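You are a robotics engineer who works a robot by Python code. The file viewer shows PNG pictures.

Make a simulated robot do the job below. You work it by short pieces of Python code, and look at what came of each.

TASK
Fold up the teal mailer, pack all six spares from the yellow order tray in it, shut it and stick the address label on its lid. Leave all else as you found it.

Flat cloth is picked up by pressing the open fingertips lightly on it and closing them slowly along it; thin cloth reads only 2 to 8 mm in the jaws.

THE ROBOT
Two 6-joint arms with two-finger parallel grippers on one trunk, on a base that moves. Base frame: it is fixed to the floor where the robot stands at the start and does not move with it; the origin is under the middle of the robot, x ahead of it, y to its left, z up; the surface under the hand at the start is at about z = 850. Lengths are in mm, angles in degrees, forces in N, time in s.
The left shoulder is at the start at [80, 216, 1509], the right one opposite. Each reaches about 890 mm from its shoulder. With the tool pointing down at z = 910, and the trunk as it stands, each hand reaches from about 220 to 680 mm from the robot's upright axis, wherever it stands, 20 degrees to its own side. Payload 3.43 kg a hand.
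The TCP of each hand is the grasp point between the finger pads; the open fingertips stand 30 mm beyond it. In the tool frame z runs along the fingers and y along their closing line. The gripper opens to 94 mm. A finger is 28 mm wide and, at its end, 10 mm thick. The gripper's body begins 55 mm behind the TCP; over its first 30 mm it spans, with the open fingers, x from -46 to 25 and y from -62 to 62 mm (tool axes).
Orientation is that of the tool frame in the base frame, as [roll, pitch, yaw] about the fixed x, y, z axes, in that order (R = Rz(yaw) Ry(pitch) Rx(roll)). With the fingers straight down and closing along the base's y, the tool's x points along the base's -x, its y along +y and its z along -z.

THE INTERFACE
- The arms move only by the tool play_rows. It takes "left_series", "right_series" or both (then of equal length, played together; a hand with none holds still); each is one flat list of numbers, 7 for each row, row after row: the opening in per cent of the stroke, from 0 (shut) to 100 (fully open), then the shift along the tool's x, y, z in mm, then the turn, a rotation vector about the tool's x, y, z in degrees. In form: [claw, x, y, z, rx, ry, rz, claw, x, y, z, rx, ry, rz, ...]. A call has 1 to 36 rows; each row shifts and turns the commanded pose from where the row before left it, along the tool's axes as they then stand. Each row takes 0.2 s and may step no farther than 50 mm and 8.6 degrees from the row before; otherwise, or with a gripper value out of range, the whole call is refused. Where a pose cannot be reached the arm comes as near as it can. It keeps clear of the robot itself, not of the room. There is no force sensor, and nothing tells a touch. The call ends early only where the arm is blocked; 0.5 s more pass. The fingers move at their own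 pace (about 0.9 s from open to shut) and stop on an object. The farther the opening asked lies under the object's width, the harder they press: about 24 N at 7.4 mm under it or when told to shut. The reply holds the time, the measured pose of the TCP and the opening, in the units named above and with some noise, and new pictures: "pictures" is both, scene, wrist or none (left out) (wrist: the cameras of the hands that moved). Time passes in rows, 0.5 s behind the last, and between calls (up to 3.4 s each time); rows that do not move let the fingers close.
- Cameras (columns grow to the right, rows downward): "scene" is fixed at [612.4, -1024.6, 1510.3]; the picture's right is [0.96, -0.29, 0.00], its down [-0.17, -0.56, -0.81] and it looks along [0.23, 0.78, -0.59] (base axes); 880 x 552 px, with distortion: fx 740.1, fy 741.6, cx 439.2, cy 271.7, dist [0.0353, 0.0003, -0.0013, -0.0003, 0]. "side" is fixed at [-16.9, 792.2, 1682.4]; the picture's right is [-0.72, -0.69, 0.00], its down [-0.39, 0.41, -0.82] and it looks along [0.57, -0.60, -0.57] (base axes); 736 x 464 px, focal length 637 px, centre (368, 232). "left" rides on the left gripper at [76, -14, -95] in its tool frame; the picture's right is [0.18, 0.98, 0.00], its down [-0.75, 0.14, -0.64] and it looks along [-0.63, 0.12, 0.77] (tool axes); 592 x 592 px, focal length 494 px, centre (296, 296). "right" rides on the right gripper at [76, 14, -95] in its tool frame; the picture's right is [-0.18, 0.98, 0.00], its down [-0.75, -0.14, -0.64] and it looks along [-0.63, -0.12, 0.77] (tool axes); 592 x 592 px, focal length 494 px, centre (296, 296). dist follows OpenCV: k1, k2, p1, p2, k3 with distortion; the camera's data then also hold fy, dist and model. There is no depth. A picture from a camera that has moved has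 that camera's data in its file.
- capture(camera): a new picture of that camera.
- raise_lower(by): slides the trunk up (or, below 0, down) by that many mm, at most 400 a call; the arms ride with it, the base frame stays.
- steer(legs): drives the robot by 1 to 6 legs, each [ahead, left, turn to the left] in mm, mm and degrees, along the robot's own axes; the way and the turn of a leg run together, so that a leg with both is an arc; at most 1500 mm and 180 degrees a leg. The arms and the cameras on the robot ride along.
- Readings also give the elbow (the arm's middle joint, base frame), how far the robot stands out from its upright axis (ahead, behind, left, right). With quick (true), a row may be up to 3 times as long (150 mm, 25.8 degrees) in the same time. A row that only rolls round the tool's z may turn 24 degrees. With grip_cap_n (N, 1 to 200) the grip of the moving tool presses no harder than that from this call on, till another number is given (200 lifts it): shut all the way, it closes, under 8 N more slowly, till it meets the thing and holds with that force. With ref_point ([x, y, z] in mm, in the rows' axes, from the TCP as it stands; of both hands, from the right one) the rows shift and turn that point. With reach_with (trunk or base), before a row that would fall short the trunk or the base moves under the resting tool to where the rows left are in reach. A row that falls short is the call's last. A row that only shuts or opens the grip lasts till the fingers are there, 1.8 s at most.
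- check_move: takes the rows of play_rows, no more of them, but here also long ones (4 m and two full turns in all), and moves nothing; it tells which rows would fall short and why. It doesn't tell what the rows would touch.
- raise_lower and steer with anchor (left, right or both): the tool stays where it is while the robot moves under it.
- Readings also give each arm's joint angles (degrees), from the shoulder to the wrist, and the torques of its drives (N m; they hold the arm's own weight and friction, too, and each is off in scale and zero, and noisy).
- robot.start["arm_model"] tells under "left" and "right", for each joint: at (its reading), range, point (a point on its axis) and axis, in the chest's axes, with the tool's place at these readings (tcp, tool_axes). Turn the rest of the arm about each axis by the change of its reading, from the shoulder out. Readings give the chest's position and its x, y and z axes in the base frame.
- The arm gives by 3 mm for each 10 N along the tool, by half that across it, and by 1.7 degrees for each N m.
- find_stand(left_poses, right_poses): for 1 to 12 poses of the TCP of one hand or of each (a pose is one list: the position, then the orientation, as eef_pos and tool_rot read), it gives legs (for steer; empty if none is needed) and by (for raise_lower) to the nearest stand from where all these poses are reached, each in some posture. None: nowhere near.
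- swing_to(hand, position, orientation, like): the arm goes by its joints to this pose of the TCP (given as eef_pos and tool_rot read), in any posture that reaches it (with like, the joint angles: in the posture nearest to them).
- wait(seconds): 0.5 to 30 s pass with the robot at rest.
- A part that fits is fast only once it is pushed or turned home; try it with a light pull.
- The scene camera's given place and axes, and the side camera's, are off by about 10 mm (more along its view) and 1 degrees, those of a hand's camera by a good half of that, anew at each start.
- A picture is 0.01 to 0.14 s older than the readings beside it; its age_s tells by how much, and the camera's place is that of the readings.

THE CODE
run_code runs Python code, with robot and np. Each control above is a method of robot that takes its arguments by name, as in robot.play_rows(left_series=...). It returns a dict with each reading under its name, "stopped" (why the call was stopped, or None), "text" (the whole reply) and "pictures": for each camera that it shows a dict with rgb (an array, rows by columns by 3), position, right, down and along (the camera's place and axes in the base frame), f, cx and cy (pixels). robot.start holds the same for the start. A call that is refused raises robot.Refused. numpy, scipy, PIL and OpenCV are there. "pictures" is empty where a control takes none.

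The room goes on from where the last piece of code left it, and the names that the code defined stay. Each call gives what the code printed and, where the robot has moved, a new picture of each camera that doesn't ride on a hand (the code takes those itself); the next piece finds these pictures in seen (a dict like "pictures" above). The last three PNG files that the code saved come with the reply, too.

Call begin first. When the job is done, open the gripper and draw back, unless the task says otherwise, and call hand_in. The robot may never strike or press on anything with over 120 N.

Request:
begin()

```text
The code runs in /workdir/runs/start0.
t: 0.0
left_eef_pos: [509.6, 150.0, 1055.6]
left_tool_rot: [180.0, 0.0, 180.0]
left_grip_width: 94.0
left_joint angles: [-8.5, 14.8, 0.0, 98.7, 0.0, -113.6, 8.5]
left_joint torques: [-0.45, 14.03, -0.64, 6.97, -0.11, 0.0, 0.04]
left_elbow: [207.2, 197.1, 1167.0]
right_eef_pos: [553.8, -268.1, 1035.4]
right_tool_rot: [180.0, 0.1, 180.0]
right_grip_width: 93.9
right_joint angles: [6.3, 20.5, 0.0, 86.6, 0.0, -107.2, -6.3]
right_joint torques: [-0.66, 14.31, -0.01, 6.13, 0.06, 0.01, -0.13]
right_elbow: [243.3, -232.6, 1180.2]
trunk travel left (down, up): [-840.0, 0.0]
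robot x, y, heading: [1.3, 0.9, -0.2]
stands out: [599.0, 332.0, 304.0, 330.0]
chest position: [0.9, -0.9, 1508.4]
chest axes: [[1.0, 0.0, -0.0002], [0.0, 1.0, 0.0], [0.0002, 0.0, 1.0]]
at 0 s; pictures: scene, side
```

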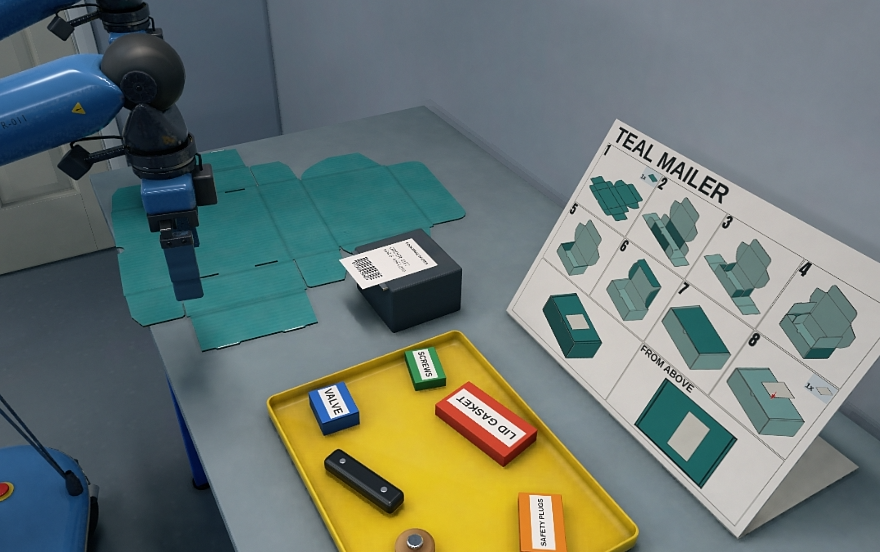

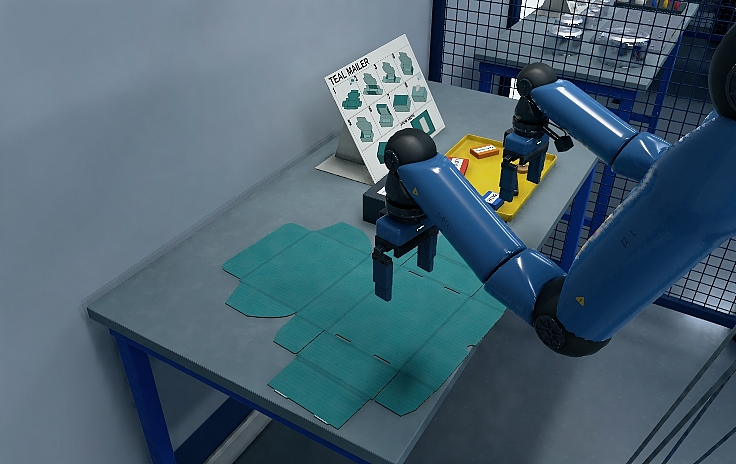

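```python
from PIL import Image
import cv2, json
print(robot.start.keys())
print(robot.start['arm_model'])
P={}
for c in ['scene','side','left','right']:
    r=robot.capture(camera=c)
    P[c]=r['pictures'][c]
    print(c,{k:v for k,v in P[c].items() if k!='rgb'})
im=Image.fromarray(P['scene']['rgb'])
im.crop((490,100,880,552)).resize((1170,1356),Image.LANCZOS).save('a.png')
Image.fromarray(P['left']['rgb']).save('l.png')
Image.fromarray(P['right']['rgb']).save('r.png')
```

```text
dict_keys(['stopped', 'text', 't', 'left_eef_pos', 'left_tool_rot', 'left_grip_width', 'left_joint angles', 'left_joint torques', 'left_elbow', 'right_eef_pos', 'right_tool_rot', 'right_grip_width', 'right_joint angles', 'right_joint torques', 'right_elbow', 'trunk travel left (down, up)', 'robot x, y, heading', 'stands out', 'chest position', 'chest axes', 'pictures', 'arm_model'])
{'left': {'at': [-8.55, 14.84, 0.0, 98.71, 0.0, -113.55, 8.54], 'range': [[-107.0, 107.0], [-66.0, 124.0], [0.0, 0.0], [2.0, 147.0], [-164.0, 164.0], [-115.0, 115.0], [-172.0, 172.0]], 'point': [[79.6, 215.7, 102.1], [79.6, 215.7, 0.2], [107.2, 211.5, -104.9], [206.9, 196.5, -340.6], [313.6, 180.5, -333.9], [509.4, 151.1, -247.6], [509.4, 151.1, -317.6]], 'axis': [[-0.0002, 0.0, 1.0], [-0.1486, -0.9889, 0.0], [0.0, 0.0, 0.0], [-0.1486, -0.9889, 0.0], [-0.9064, 0.1362, -0.3998], [-0.1486, -0.9889, -0.0001], [-0.0002, 0.0, 1.0]], 'slides': [False, False, False, False, False, False, False], 'tcp': [509.4, 151.1, -452.6], 'tool_axes': [[-1.0, 0.0, -0.0002], [0.0, 1.0, 0.0], [0.0002, 0.0, -1.0]]}, 'right': {'at': [6.29, 20.53, 0.0, 86.64, 0.0, -107.16, -6.29], 'range': [[-107.0, 107.0], [-66.0, 124.0], [0.0, 0.0], [2.0, 147.0], [-164.0, 164.0], [-115.0, 115.0], [-172.0, 172.0]], 'point': [[79.6, -215.6, 102.1], [79.6,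 -215.6, 0.2], [117.5, -219.8, -101.6], [240.5, -233.3, -326.2], [347.8, -245.2, -331.5], [552.9, -267.8, -267.7], [552.9, -267.8, -337.7]], 'axis': [[0.0002, 0.0, -1.0], [-0.1095, -0.994, 0.0], [0.0, 0.0, 0.0], [-0.1095, -0.994, 0.0], [0.9496, -0.1047, 0.2954], [-0.1096, -0.994, 0.0], [0.0003, -0.0001, -1.0]], 'slides': [False, False, False, False, False, False, False], 'tcp': [553.0, -267.8, -472.7], 'tool_axes': [[-1.0, 0.0, -0.0003], [0.0, 1.0, -0.0001], [0.0003, -0.0001, -1.0]]}}
scene {'position': array([  612.4, -1024.6,  1510.3]), 'right': array([ 0.9581, -0.2864,  0.    ]), 'down': array([-0.1683, -0.5629, -0.8092]), 'along': array([ 0.2318,  0.7753, -0.5875]), 'f': 740.1, 'cx': 439.2, 'cy': 271.7, 'fy': 741.6, 'dist': array([ 0.0353,  0.0003, -0.0013, -0.0003,  0.    ]), 'model': 'radial', 'age_s': 0.05}
side {'position': array([ -16.9,  792.2, 1682.4]), 'right': array([-0.7227, -0.6912,  0.    ]), 'down': array([-0.3914,  0.4093, -0.8242]), 'along': array([ 0.5696, -0.5956, -0.5664]), 'f': 637.4, 'cx': 368.0, 'cy': 232.0, 'age_s': 0.033}
left {'position': array([ 433.9,  136.7, 1151. ]), 'right': array([-1.837e-01,  9.830e-01,  7.000e-04]), 'down': array([0.7533, 0.1403, 0.6426]), 'along': array([ 0.6315,  0.1186, -0.7662]), 'f': 493.8, 'cx': 296.0, 'cy': 296.0, 'age_s': 0.052}
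right {'position': array([ 477.8, -253.7, 1130.3]), 'right': array([1.822e-01, 9.833e-01, 2.000e-04]), 'down': array([ 0.754 , -0.1398,  0.6418]), 'along': array([ 0.6312, -0.1168, -0.7668]), 'f': 493.8, 'cx': 296.0, 'cy': 296.0, 'age_s': 0.028}
at 0 s; pictures: a.png, l.png, r.png
```

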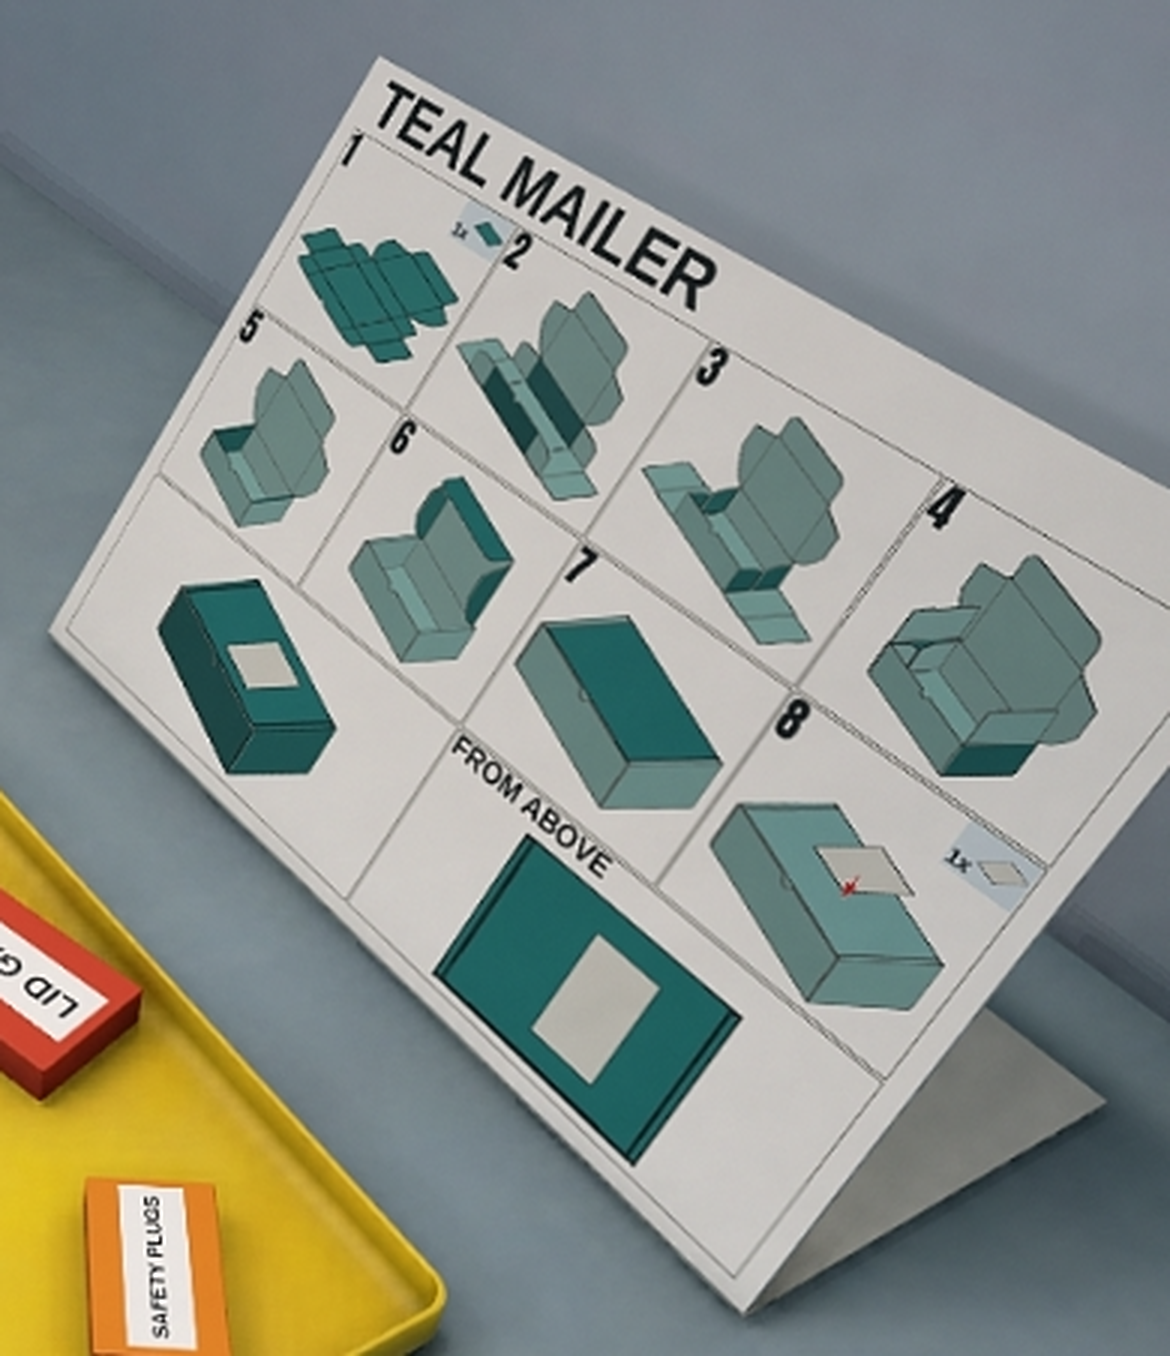

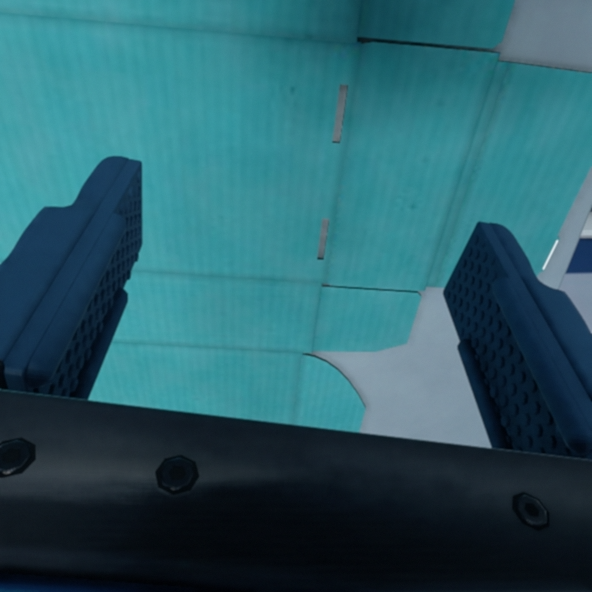

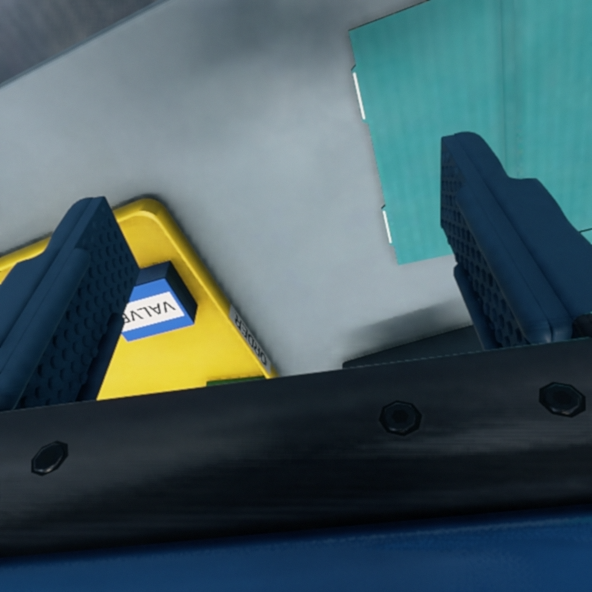

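```python
lib = r'''
import numpy as np, cv2
from PIL import Image, ImageDraw
from scipy.spatial.transform import Rotation as Rot, Slerp
def Rm(rpy): return Rot.from_euler('xyz',rpy,degrees=True).as_matrix()
def rpy(R): return Rot.from_matrix(R).as_euler('xyz',degrees=True)
def camR(c):
    R=np.array([c['right'],c['down'],c['along']],float)
    U,_,Vt=np.linalg.svd(R); return U@Vt
def camK(c): return np.array([[c['f'],0,c['cx']],[0,c.get('fy',c['f']),c['cy']],[0,0,1.]])
def proj(c,X):
    X=np.asarray(X,float); sh=X.shape[:-1]; X=X.reshape(-1,3)
    p=(X-np.asarray(c['position']))@camR(c).T
    z=np.where(p[:,2]>1e-3,p[:,2],1e-3)
    x=p[:,0]/z;y=p[:,1]/z
    if 'dist' in c:
        k1,k2,p1,p2,k3=c['dist'];r2=x*x+y*y;g=1+k1*r2+k2*r2**2+k3*r2**3
        x,y=x*g+2*p1*x*y+p2*(r2+2*x*x),y*g+p1*(r2+2*y*y)+2*p2*x*y
    return np.stack([x*c['f']+c['cx'],y*c.get('fy',c['f'])+c['cy']],-1).reshape(sh+(2,))
def ray(c,uv):
    d=c.get('dist',np.zeros(5))
    n=cv2.undistortPoints(np.array(uv,float).reshape(-1,1,2),camK(c),np.array(d,float)).reshape(-1,2)
    v=np.c_[n,np.ones(len(n))]@camR(c)
    v/=np.linalg.norm(v,axis=1)[:,None]
    return v[0] if np.ndim(uv)==1 else v
def hit(c,uv,z=850):
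    v=ray(c,uv);o=np.asarray(c['position'])
    t=(z-o[2])/v[...,2]
    return o+v*np.asarray(t)[...,None]
def tri(obs):
    A=np.zeros((3,3));b=np.zeros(3)
    for c,uv in obs:
        v=ray(c,uv);M=np.eye(3)-np.outer(v,v);A+=M;b+=M@np.asarray(c['position'])
    X=np.linalg.solve(A,b)
    return X,[np.round(proj(c,X)-uv,1) for c,uv in obs]
def ortho(c,x0,x1,y0,y1,z=850,s=1.5,grid=50):
    # picture: up = +x, left = +y
    W=int((y1-y0)*s);H=int((x1-x0)*s)
    yy=y1-(np.arange(W))/s;xx=x1-(np.arange(H))/s
    Y,X=np.meshgrid(yy,xx)
    uv=proj(c,np.stack([X,Y,np.full_like(X,z)],-1)).astype(np.float32)
    im=cv2.remap(np.ascontiguousarray(c['rgb']),uv[...,0],uv[...,1],cv2.INTER_CUBIC)
    if grid:
        ov=im.copy()
        for x in range(int(np.ceil(x0/grid))*grid,int(x1),grid):
            r=int(round((x1-x)*s));cv2.line(ov,(0,r),(W,r),(255,255,0),1)
        for y in range(int(np.ceil(y0/grid))*grid,int(y1),grid):
            q=int(round((y1-y)*s));cv2.line(ov,(q,0),(q,H),(255,255,0),1)
        im=cv2.addWeighted(im,0.8,ov,0.2,0)
        for x in range(int(np.ceil(x0/grid))*grid,int(x1),grid):
            r=int(round((x1-x)*s));cv2.putText(im,str(x),(2,r-2),0,0.4,(255,255,0),1)
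        for y in range(int(np.ceil(y0/grid))*grid,int(y1),grid):
            q=int(round((y1-y)*s));cv2.putText(im,str(y),(q+2,12),0,0.4,(255,255,0),1)
    return im
def save(a,n): Image.fromarray(np.ascontiguousarray(a)).save(n)
def zoom(c,box,k,n=None):
    a=c['rgb'] if isinstance(c,dict) else c
    im=Image.fromarray(a).crop(box);im=im.resize((int(im.width*k),int(im.height*k)),Image.LANCZOS)
    if n: im.save(n)
    return np.array(im)
def hcat(*ims):
    H=max(i.shape[0] for i in ims)
    return np.hstack([np.pad(i,((0,H-i.shape[0]),(0,0),(0,0))) for i in ims])
def vcat(*ims):
    W=max(i.shape[1] for i in ims)
    return np.vstack([np.pad(i,((0,0),(0,W-i.shape[1]),(0,0))) for i in ims])
'''
open('lib.py','w').write(lib); exec(lib)
np.set_printoptions(precision=1,suppress=True,linewidth=160)
save(ortho(P['scene'],300,1200,-800,500,s=1),'a.png')
save(ortho(P['side'],300,1200,-800,500,s=1),'b.png')
```

```text
at 0 s; pictures: a.png, b.png
```

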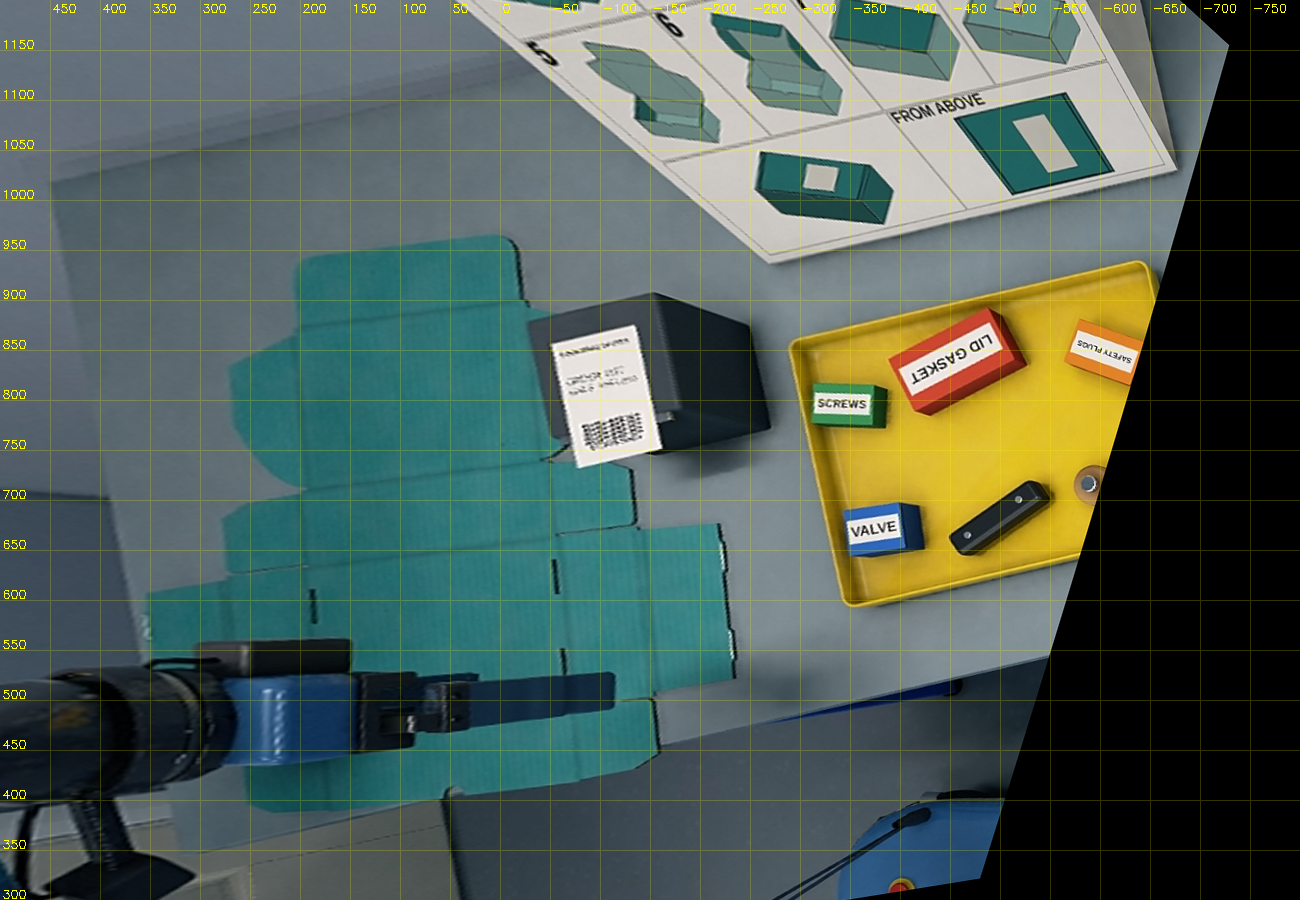

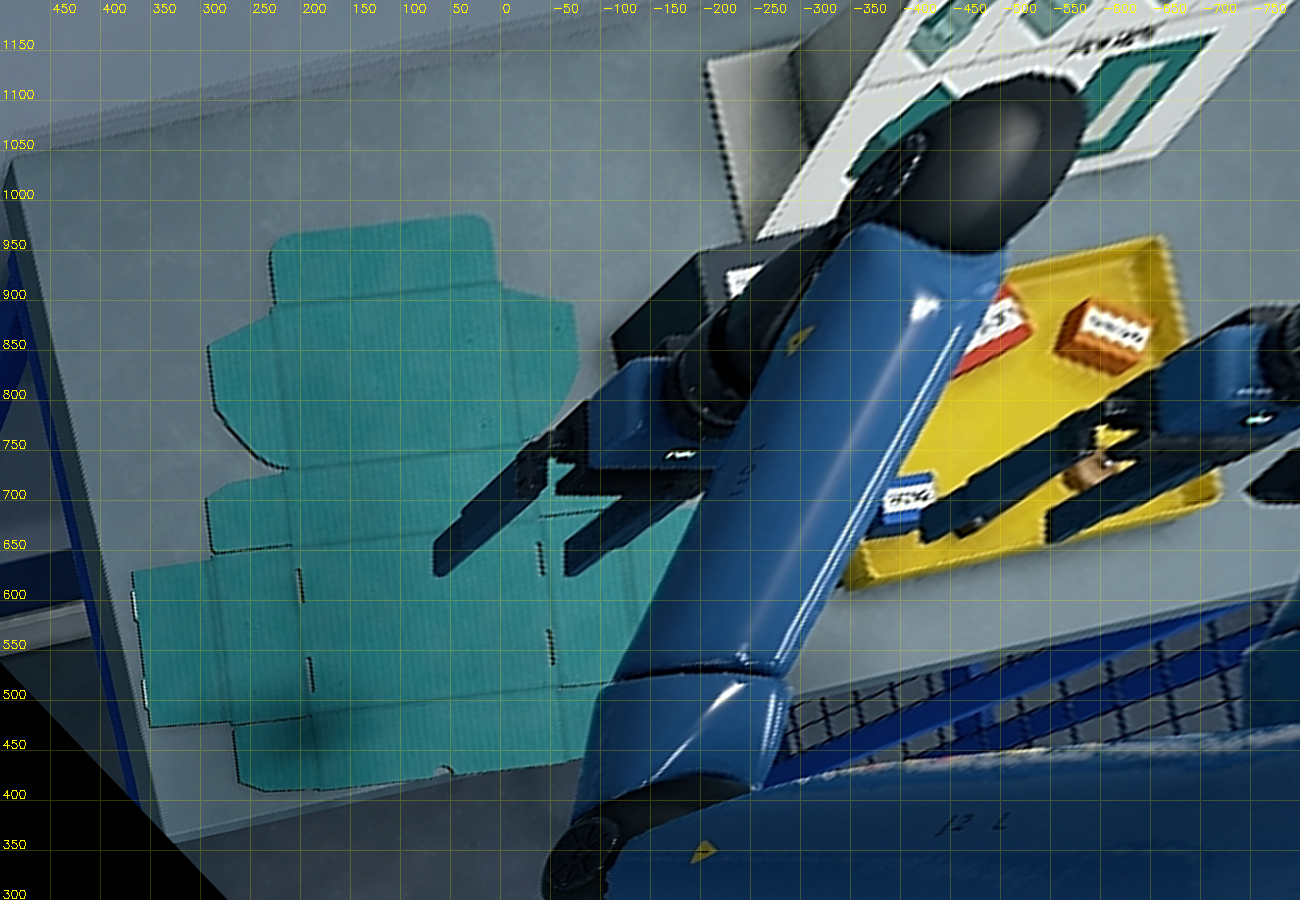

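```python
lib2 = r'''
AM=robot.start['arm_model']
ST={'r':robot.start}
CMD={}
def meas(h,r=None):
    r=r or ST['r']; return np.array(r[h+'_eef_pos'],float),Rm(r[h+'_tool_rot'])
def sync(h):
    p,R=meas(h); g=CMD[h][2] if h in CMD else 100.
    CMD[h]=[p,R,g]
def status():
    r=ST['r']
    for h in ('left','right'):
        p,R=meas(h); e=p-CMD[h][0]; a=np.degrees(Rot.from_matrix(R@CMD[h][1].T).as_rotvec())
        print(h,'p',p,'rpy',np.array(r[h+'_tool_rot']),'w',r[h+'_grip_width'],'err',e,a,'q',np.round(r[h+'_joint angles']))
    print('t',r['t'],'chest',r['chest position'],'base',r['robot x, y, heading'])
def frame(z,y=None,x=None):
    z=np.array(z,float);z/=np.linalg.norm(z)
    if y is not None:
        y=np.array(y,float);y=y-z*(y@z);y/=np.linalg.norm(y);x=np.cross(y,z)
    else:
        x=np.array(x,float);x=x-z*(x@z);x/=np.linalg.norm(x);y=np.cross(z,x)
    return np.stack([x,y,z],1)
def Rz(a): return Rot.from_euler('z',a,degrees=True).as_matrix()
def Ry(a): return Rot.from_euler('y',a,degrees=True).as_matrix()
def Rx(a): return Rot.from_euler('x',a,degrees=True).as_matrix()
def Rax(ax,a): ax=np.array(ax,float); return Rot.from_rotvec(ax/np.linalg.norm(ax)*np.radians(a)).as_matrix()
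DOWN=np.array([[-1,0,0],[0,1,0],[0,0,-1.]])
def ang(R1,R2): return np.degrees(np.linalg.norm(Rot.from_matrix(R1.T@R2).as_rotvec()))
def expand(paths,v=30,w=6):
    # paths: {hand:[(p,R,g),...]} equal length (or single); None keeps the last
    hs=list(paths); N=max(len(paths[h]) for h in hs)
    cur={h:list(CMD[h]) for h in hs}; out={h:[] for h in hs}
    for i in range(N):
        tg={}; n=1
        for h in hs:
            wp=paths[h][i] if i<len(paths[h]) else (None,None,None)
            wp=tuple(wp)+(None,)*(3-len(wp))
            t=[cur[h][k] if wp[k] is None else wp[k] for k in range(3)]
            t[0]=np.array(t[0],float); tg[h]=t
            n=max(n,int(np.ceil(np.linalg.norm(t[0]-cur[h][0])/v-1e-6)),int(np.ceil(ang(cur[h][1],t[1])/w-1e-6)))
        for h in hs:
            rv=Rot.from_matrix(cur[h][1].T@tg[h][1]).as_rotvec()
            for k in range(1,n+1):
                s=k/n
                out[h].append([cur[h][0]*(1-s)+tg[h][0]*s,cur[h][1]@Rot.from_rotvec(rv*s).as_matrix(),tg[h][2]])
            cur[h]=tg[h]
    return out
def torows(start,seq):
    p,R=start[0],start[1]; rows=[]
    for q,S,g in seq:
        rows+= [float(g)]+list(map(float,R.T@(q-p)))+list(map(float,np.degrees(Rot.from_matrix(R.T@S).as_rotvec())))
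        p,R=q,S
    return rows
class Stop(Exception): pass
def go(L=None,R=None,v=30,w=6,cap=None,quiet=True,ok=False):
    paths={}
    if L is not None: paths['left']=L if isinstance(L,list) else [L]
    if R is not None: paths['right']=R if isinstance(R,list) else [R]
    out=expand(paths,v,w); n=len(next(iter(out.values())))
    for i in range(0,n,36):
        kw={h+'_series':torows(CMD[h],out[h][i:i+36]) for h in out}
        if cap is not None: kw['grip_cap_n']=cap
        r=robot.play_rows(pictures='none',**kw); ST['r']=r
        for h in out: CMD[h]=list(out[h][min(i+36,n)-1])
        if r['stopped']:
            print('STOPPED:',r['stopped']); status()
            for h in out: sync(h)
            if ok: return r
            raise Stop(r['stopped'])
    if not quiet: status()
    return r
def chk(L=None,R=None):
    paths={}
    if L is not None: paths['left']=L if isinstance(L,list) else [L]
    if R is not None: paths['right']=R if isinstance(R,list) else [R]
    out=expand(paths,1e4,170)
    r=robot.check_move(**{h+'_series':torows(CMD[h],out[h]) for h in out})
    print(r['text']); return r
def cap(c):
    r=robot.capture(camera=c); return r['pictures'][c]
def chestT(r=None):
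    r=r or ST['r']; return np.array(r['chest position'],float),np.array(r['chest axes'],float).T
def fk(h,q,ch=None,full=False):
    m=AM[h]; c,C=ch or chestT()
    R=np.eye(3);t=np.zeros(3);pts=[];axs=[]
    for i in range(7):
        p=np.array(m['point'][i]);a=np.array(m['axis'][i])
        pts.append(C@(R@p+t)+c); axs.append(C@R@a)
        if i==2: continue
        Ri=Rax(a,q[i]-m['at'][i]); t=R@(p-Ri@p)+t; R=R@Ri
    P=C@(R@np.array(m['tcp'])+t)+c; Rt=C@R@np.array(m['tool_axes']).T
    return (P,Rt,np.array(pts),np.array(axs)) if full else (P,Rt)
IDX=[0,1,3,4,5,6]
def ik(h,p,R,q0=None,ch=None,it=60):
    q=np.array(ST['r'][h+'_joint angles'] if q0 is None else q0,float)
    lim=np.array(AM[h]['range'])
    for k in range(it):
        P,Rt,pts,axs=fk(h,q,ch,True)
        e=np.r_[(p-P)/200,Rot.from_matrix(R@Rt.T).as_rotvec()]
        if np.linalg.norm(e)<1e-3: break
        J=np.array([np.r_[np.cross(axs[i],P-pts[i])/200,axs[i]] for i in IDX]).T
        d=np.degrees(np.linalg.solve(J.T@J+1e-3*np.eye(6),J.T@e)); d*=min(1,15/max(abs(d).max(),1e-9))
        q[IDX]+=d; q=np.clip(q,lim[:,0],lim[:,1])
    return q,np.linalg.norm(e[:3])*200,np.degrees(np.linalg.norm(e[3:]))
def trunk(by,anchor=None):
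    kw={'anchor':anchor} if anchor else {}
    r=robot.raise_lower(by=by,**kw); ST['r']=r
    if r['stopped']: print('STOPPED',r['stopped'])
    for h in ('left','right'):
        if not anchor or anchor not in (h,'both'): sync(h)
    return r
def drive(legs,anchor=None):
    kw={'anchor':anchor} if anchor else {}
    r=robot.steer(legs=legs,**kw); ST['r']=r
    if r['stopped']: print('STOPPED',r['stopped'])
    for h in ('left','right'):
        if not anchor or anchor not in (h,'both'): sync(h)
    return r
def swing(h,p,R,like=None):
    kw={} if like is None else {'like':[float(a) for a in like]}
    r=robot.swing_to(hand=h,position=[float(a) for a in p],orientation=[float(a) for a in rpy(R)],**kw); ST['r']=r
    if r['stopped']: print('STOPPED',r['stopped']); sync(h)
    else: CMD[h]=[np.array(p,float),R,CMD[h][2]]
    return r
'''
open('lib2.py','w').write(lib2); exec(lib2)
sync('left');sync('right');status()
print(fk('left',ST['r']['left_joint angles']))
# look poses
Rl=Ry(25)@DOWN
print(Rl[:,2])
for p in ([500,60,1150],[600,60,1150],[500,60,1100]):
    print(ik('left',np.array(p),Rl))
Rb=Rz(-10)@Ry(-25)@DOWN
print(ik('right',np.array([700,-400,1200]),Rb))
```

```text
left p [ 509.6  150.  1055.6] rpy [180.   0. 180.] w 94.0 err [0. 0. 0.] [0. 0. 0.] q [  -8.   15.    0.   99.    0. -114.    8.]
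right p [ 553.8 -268.1 1035.4] rpy [180.    0.1 180. ] w 93.9 err [0. 0. 0.] [0. 0. 0.] q [   6.   20.    0.   87.    0. -107.   -6.]
t 0.0 chest [0.9, -0.9, 1508.4] base [1.3, 0.9, -0.2]
(array([ 509.8,  150.7, 1055.3]), array([[-1., -0., -0.],
       [-0.,  1.,  0.],
       [ 0.,  0., -1.]]))
[-0.4  0.  -0.9]
(array([ -16.5,   35. ,    0. ,   85.2,   11.7, -115. ,   24.6]), np.float64(102.70412705986173), np.float64(28.71214568534835))
(array([ -14.3,   51.8,    0. ,   49.3,    7.3, -115. ,   17.2]), np.float64(36.631619238143706), np.float64(10.228353483966513))
(array([ -16.8,   31.6,    0. ,   79.1,    9.8, -115. ,   22.2]), np.float64(69.26052789243104), np.float64(19.359778707167447))
(array([ 17.5,  41.1,   0. ,  78.7,   3.2, -95. ,  -6.5]), np.float64(0.03345649305972949), np.float64(0.001228303056577536))
at 0 s; pictures: none, as the robot has not moved
```

```python
Rb=Rz(18)@Ry(-30)@DOWN
pb=np.array([680,-500,1190.])
print(ik('right',pb,Rb))
go(R=[(np.array([553,-300,1100.]),Ry(-15)@DOWN),(pb,Rb)],quiet=False)
c=cap('right'); zoom(c,(0,0,592,592),2,'r.png')
```

```text
(array([ 32.1,  45.6,   0. ,  66.7,  22.6, -91.8, -45.3]), np.float64(0.001332262942589918), np.float64(0.0001896026323437443))
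left p [ 509.7  150.1 1055.3] rpy [180.   0. 180.] w 94.0 err [ 0.1  0.1 -0.3] [0. 0. 0.] q [  -8.   15.    0.   99.    0. -114.    8.]
right p [ 678.7 -499.9 1190.5] rpy [ 180.    29.8 -162.1] w 93.9 err [-1.3  0.1  0.5] [-0.1  0.2 -0.1] q [ 32.  46.   0.  67.  22. -92. -45.]
t 3.0 chest [0.7, -0.8, 1508.4] base [1.3, 0.9, -0.2]
at 3 s; pictures: scene, side, r.png
```

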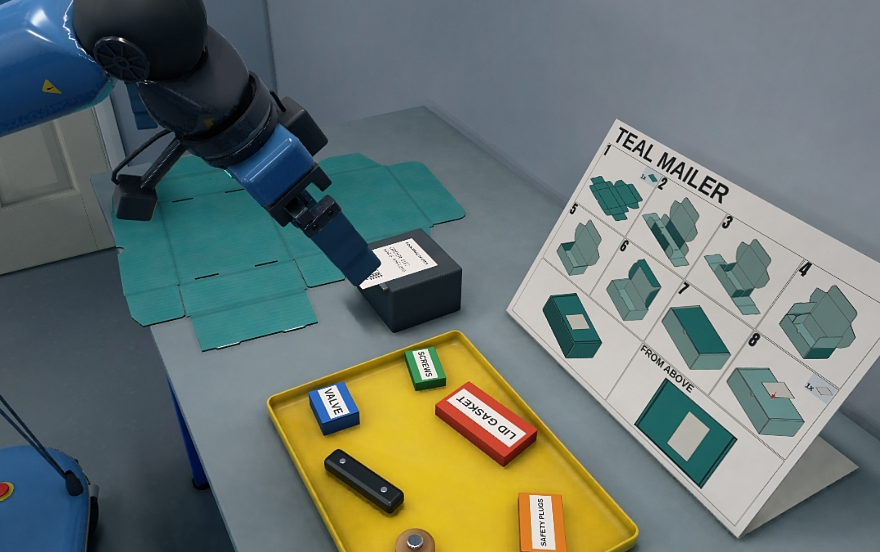

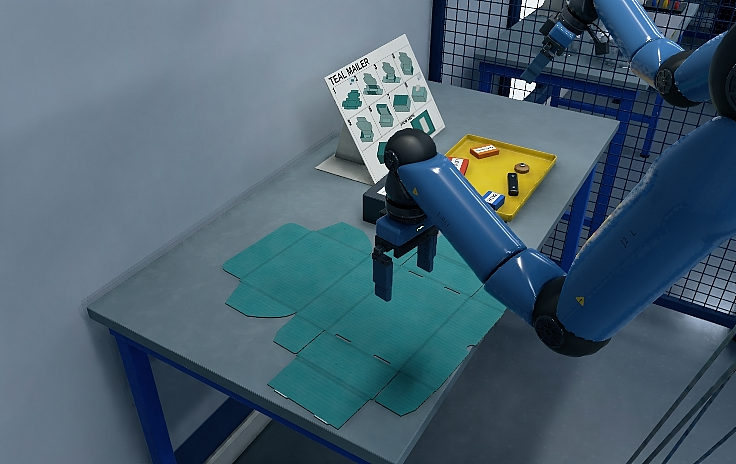

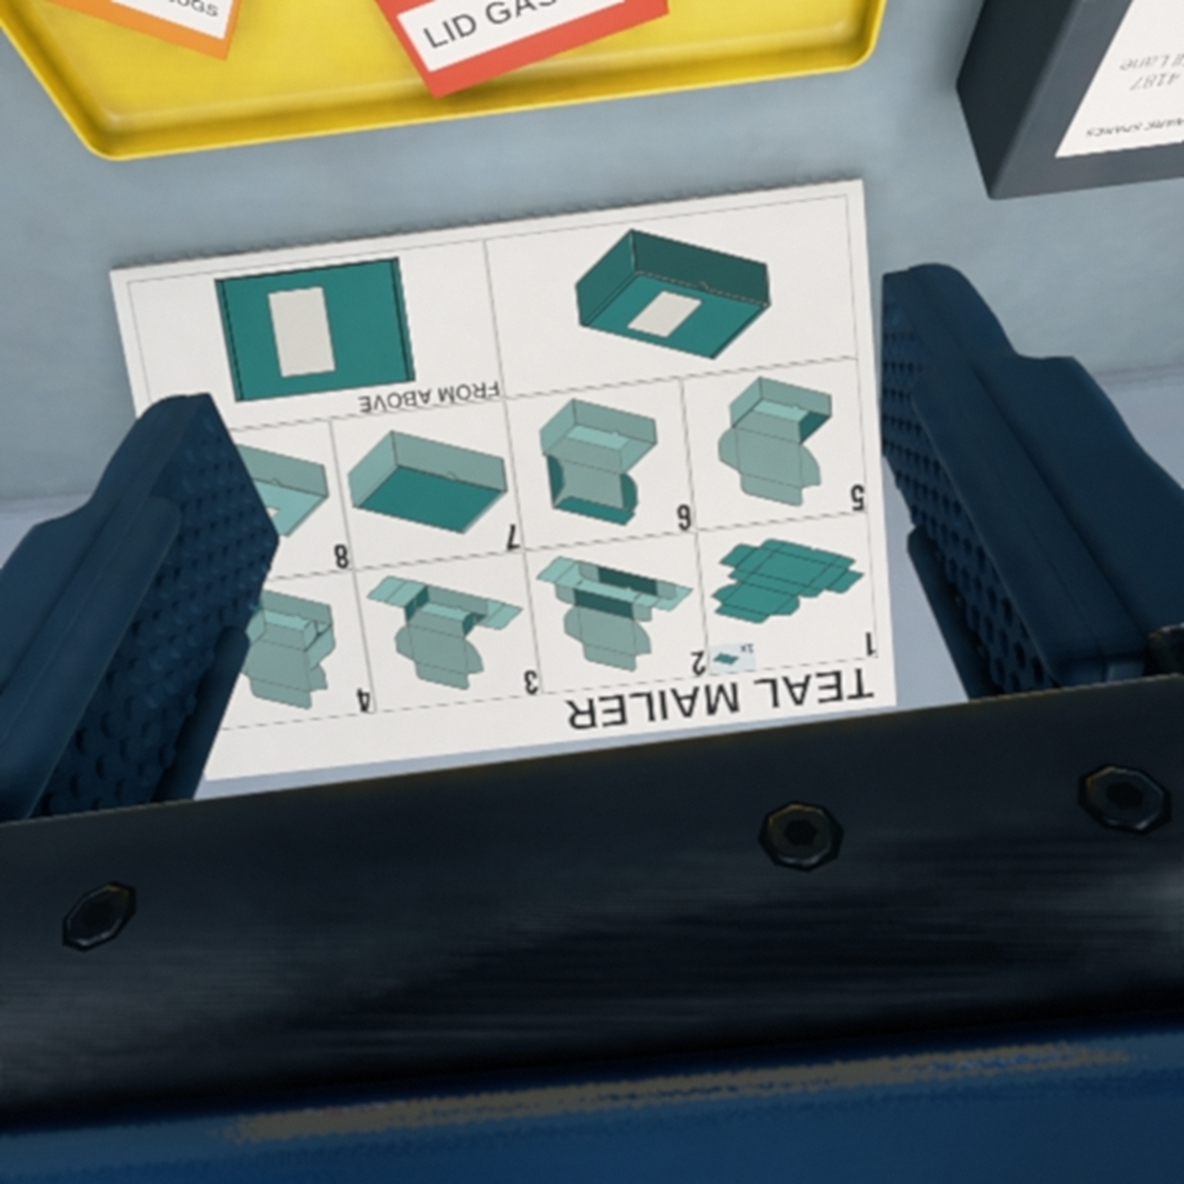

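```python
B0=c
Rb=Rz(18)@Ry(-38)@DOWN
pb=np.array([830,-480,1160.])
print(ik('right',pb,Rb))
go(R=[(pb,Rb)],quiet=False)
B1=cap('right'); 
save(zoom(B1['rgb'][::-1,::-1].copy(),(0,180,592,592),2.4),'r.png')
pb=np.array([835,-555,1140.])
print(ik('right',pb,Rb))
go(R=[(pb,Rb)],quiet=False)
B2=cap('right'); 
save(zoom(B2['rgb'][::-1,::-1].copy(),(0,180,592,592),2.4),'r2.png')
```

```text
(array([ 25.6,  71.7,   0. ,   6.7,  29.3, -51.9, -54.8]), np.float64(37.428640725700035), np.float64(2.810059663894096))
left p [ 509.5  150.1 1055.9] rpy [180.   0. 180.] w 94.0 err [-0.1  0.1  0.3] [0. 0. 0.] q [  -8.   15.    0.   99.    0. -114.    8.]
right p [ 779.1 -485.7 1169.5] rpy [-179.9   35.1 -161.8] w 93.9 err [-50.9  -5.7   9.5] [-1.   2.7  0.1] q [ 28.  70.   0.  12.  28. -59. -56.]
t 4.7 chest [0.7, 0.3, 1505.6] base [1.3, 0.9, -0.2]
(array([ 30.3,  68.2,   0. ,  11.8,  30.1, -50.8, -58.1]), np.float64(68.4619200956976), np.float64(7.749103764462477))
left p [ 509.7  150.2 1055.6] rpy [180.   0. 180.] w 94.0 err [0.1 0.2 0. ] [0. 0. 0.] q [  -8.   15.    0.   99.    0. -114.    8.]
right p [ 778.5 -487.8 1168.6] rpy [-179.9   34.9 -161.8] w 93.9 err [-56.5  67.2  28.6] [-1.   2.9  0.1] q [ 28.  70.   0.  12.  29. -59. -56.]
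t 5.3 chest [1.0, 0.4, 1505.6] base [1.3, 0.9, -0.2]
at 5 s; pictures: scene, side, r.png, r2.png
```

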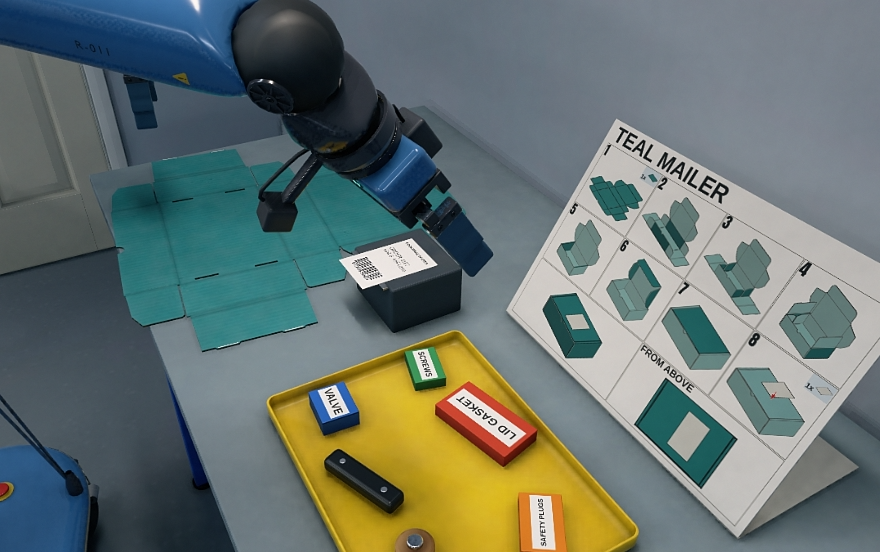

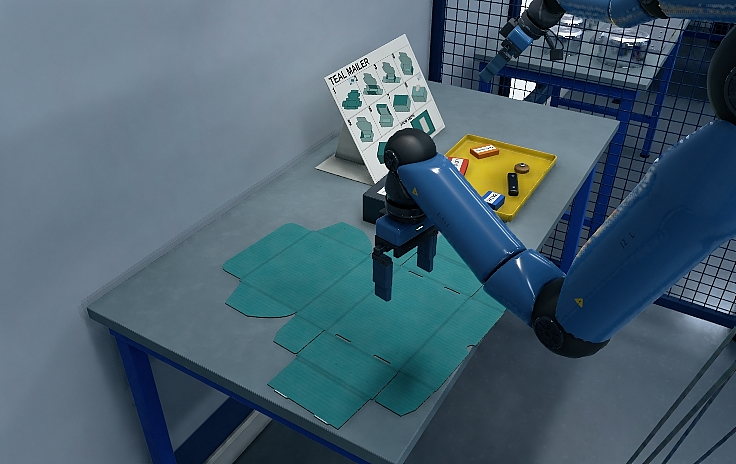

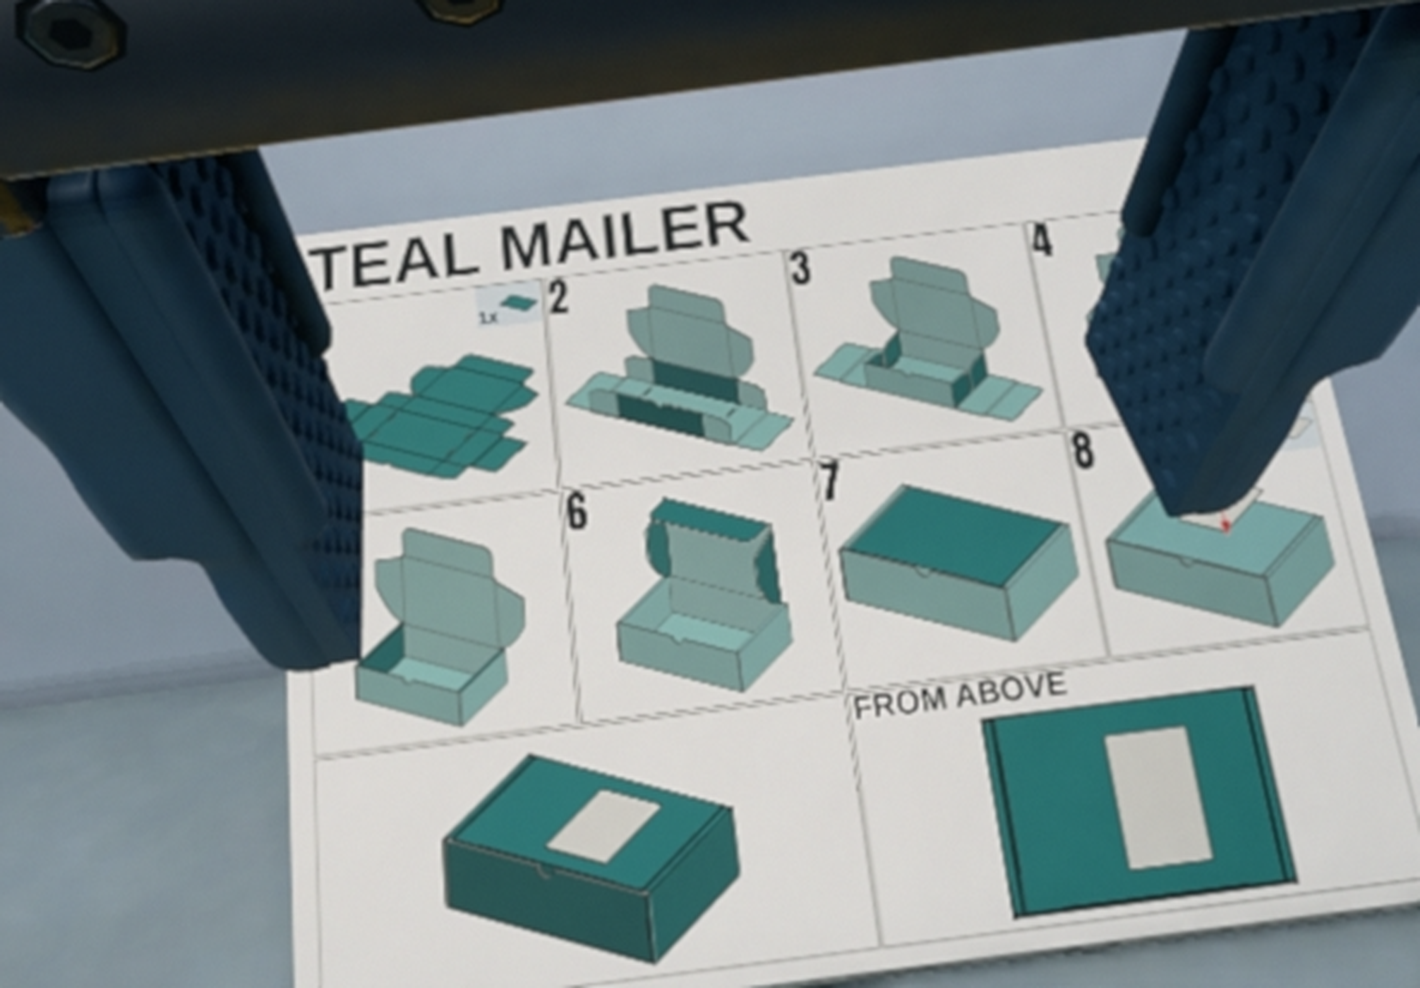

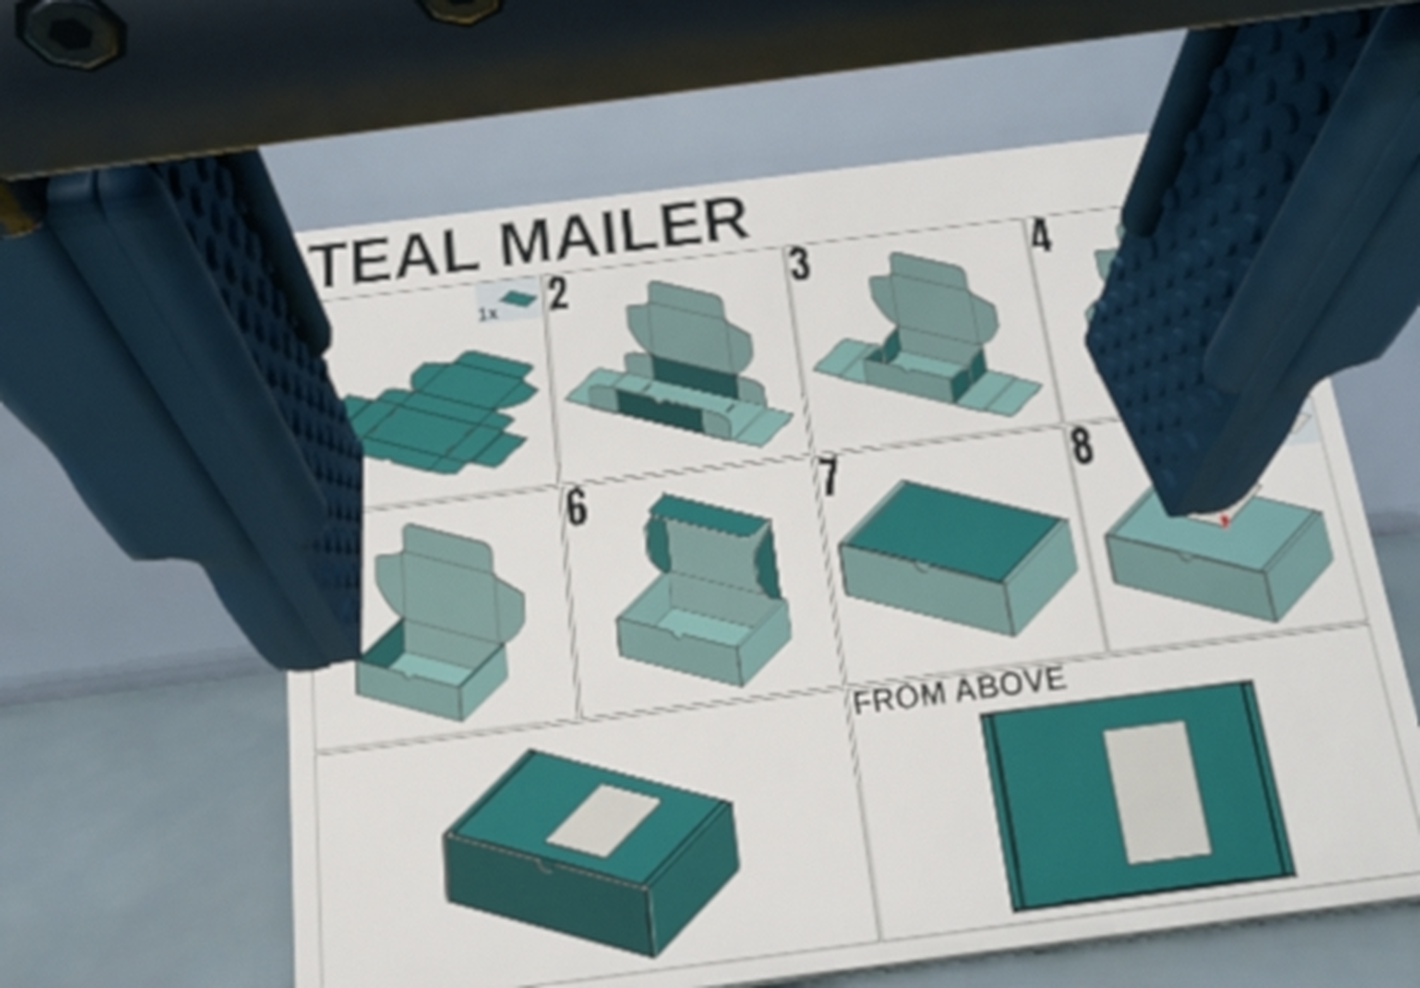

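```python
print(ST['r']['text']); print(ST['r'].keys())
sync('right')
r=go(R=[(CMD['right'][0]+[-30,0,0],None)],quiet=False)
print(r['text'])
```

```text
t: 5.3
left_eef_pos: [509.7, 150.2, 1055.6]
left_tool_rot: [180.0, 0.0, 180.0]
left_grip_width: 94.0
left_joint angles: [-8.5, 15.0, 0.0, 99.0, 0.0, -114.0, 8.5]
left_joint torques: [-0.43, 14.06, -0.69, 7.0, -0.11, -0.01, 0.03]
left_elbow: [208.1, 195.6, 1163.5]
right_eef_pos: [778.5, -487.8, 1168.6]
right_tool_rot: [-179.9, 34.9, -161.8]
right_grip_width: 93.9
right_joint angles: [27.7, 70.3, 0.0, 11.5, 28.6, -59.2, -55.8]
right_joint torques: [-0.5, 24.9, 0.16, 6.88, 0.53, 0.4, -0.05]
right_elbow: [391.0, -382.1, 1419.8]
right hand out of reach, approached as far as the arm can: row 1 (row 1: the arm is stretched; short by 24.0 mm and 0.0 degrees)
right joints allow a turn about the tool's z of: [230.0, -110.0]
trunk travel left (down, up): [-840.0, 0.0]
robot x, y, heading: [1.3, 0.9, -0.2]
stands out: [823.0, 332.0, 304.0, 584.0]
chest position: [1.0, 0.4, 1505.6]
chest axes: [[1.0, 0.0, -0.0004], [0.0, 1.0, 0.0001], [0.0004, -0.0001, 1.0]]
dict_keys(['stopped', 'text', 't', 'left_eef_pos', 'left_tool_rot', 'left_grip_width', 'left_joint angles', 'left_joint torques', 'left_elbow', 'right_eef_pos', 'right_tool_rot', 'right_grip_width', 'right_joint angles', 'right_joint torques', 'right_elbow', 'right hand out of reach, approached as far as the arm can', "right joints allow a turn about the tool's z of", 'trunk travel left (down, up)', 'robot x, y, heading', 'stands out', 'chest position', 'chest axes', 'pictures'])
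left p [ 509.5  150.1 1055.8] rpy [180.   0. 180.] w 94.0 err [-0.1  0.1  0.2] [0. 0. 0.] q [  -8.   15.    0.   99.    0. -114.    8.]
right p [ 748.8 -488.4 1168.8] rpy [-179.8   35.1 -161.8] w 93.9 err [ 0.3 -0.6  0.2] [-0.  -0.2 -0.1] q [ 29.  54.   0.  44.  26. -74. -49.]
t 6.3 chest [0.1, 0.2, 1508.0] base [1.3, 0.9, -0.2]
t: 6.3
left_eef_pos: [509.5, 150.1, 1055.8]
left_tool_rot: [180.0, 0.0, 180.0]
left_grip_width: 94.0
left_joint angles: [-8.5, 14.9, 0.0, 98.7, 0.0, -113.6, 8.5]
left_joint torques: [-0.53, 13.99, -0.71, 7.08, -0.13, 0.04, 0.02]
left_elbow: [206.7, 197.6, 1168.9]
right_eef_pos: [748.8, -488.4, 1168.8]
right_tool_rot: [-179.8, 35.1, -161.8]
right_grip_width: 93.9
right_joint angles: [29.0, 54.4, 0.0, 44.0, 25.8, -74.4, -48.8]
right_joint torques: [-0.92, 23.21, -0.01, 6.7, 0.46, 0.47, -0.15]
right_elbow: [357.4, -368.7, 1326.2]
right joints allow a turn about the tool's z of: [220.0, -120.0]
trunk travel left (down, up): [-840.0, 0.0]
robot x, y, heading: [1.3, 0.9, -0.2]
stands out: [793.0, 332.0, 304.0, 582.0]
chest position: [0.1, 0.2, 1508.0]
chest axes: [[1.0, 0.0, -0.0002], [0.0, 1.0, 0.0001], [0.0002, -0.0001, 1.0]]
at 6 s; pictures: scene, side
```

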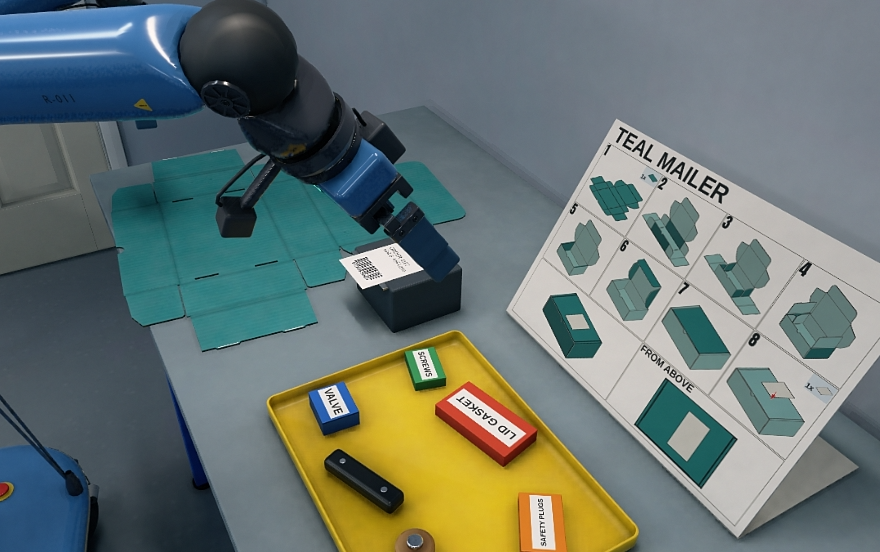

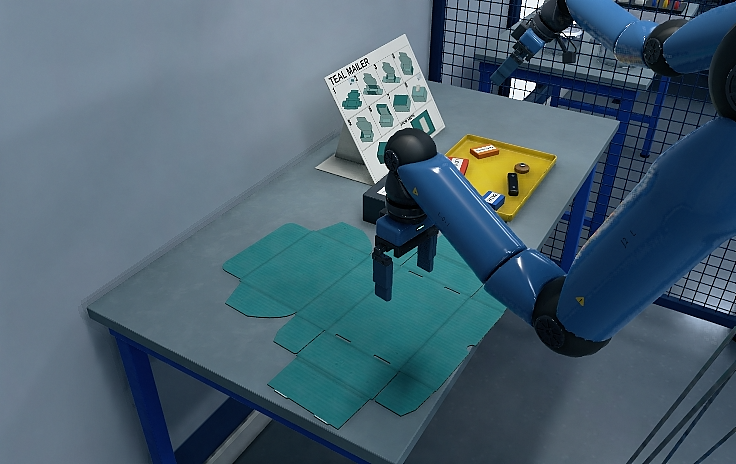

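```python
lib2=lib2.replace("if r['stopped']:\n            print('STOPPED:',r['stopped']); status()","short=[k+': '+str(r[k]) for k in r if 'reach' in k or 'short' in k]\n        if r['stopped'] or short:\n            print('STOPPED:',r['stopped'],short); status()")
_ST,_CMD=ST,CMD
exec(lib2); ST,CMD=_ST,_CMD
open('lib2.py','w').write(lib2)
SH=[]
def shot(h):
    r=robot.capture(camera=h); c=r['pictures'][h]; c['hand']=h
    if h in ('left','right'):
        rr=r if h+'_eef_pos' in r else ST['r']
        c['tp'],c['tR']=meas(h,rr)
    SH.append(c); return c
go(R=[(np.array([560,-470,1090.]),Rz(0)@Ry(-3)@DOWN)])
a=shot('right')
go(R=[(np.array([620,-250,1090.]),Rz(15)@Ry(-5)@DOWN)])
b=shot('right')
go(L=[(np.array([430,330,1090.]),Rz(-20)@Ry(-15)@DOWN)])
go(R=[(np.array([480,-130,1090.]),Rz(35)@Ry(-12)@DOWN)])
c=shot('right'); d=shot('left')
status()
save(vcat(hcat(a['rgb'],b['rgb']),hcat(c['rgb'],d['rgb'])),'a.png')
print(robot.capture(camera='left').keys())
```

```text
left p [ 429.8  330.6 1090.2] rpy [179.9  15.  160. ] w 94.0 err [-0.2  0.6  0.2] [ 0.1 -0.   0. ] q [  24.    1.    0.  122.   11. -112.  -39.]
right p [ 480.8 -128.8 1091. ] rpy [-179.6   12.5 -145.3] w 93.9 err [0.8 1.2 1. ] [-0.  -0.6 -0.4] q [ -10.    7.    0.  115.    5. -111.  -23.]
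t 14.1 chest [0.9, -0.6, 1508.9] base [1.3, 0.9, -0.2]
dict_keys(['stopped', 'text', 'taken', 'pictures'])
at 14 s; pictures: scene, side, a.png
```

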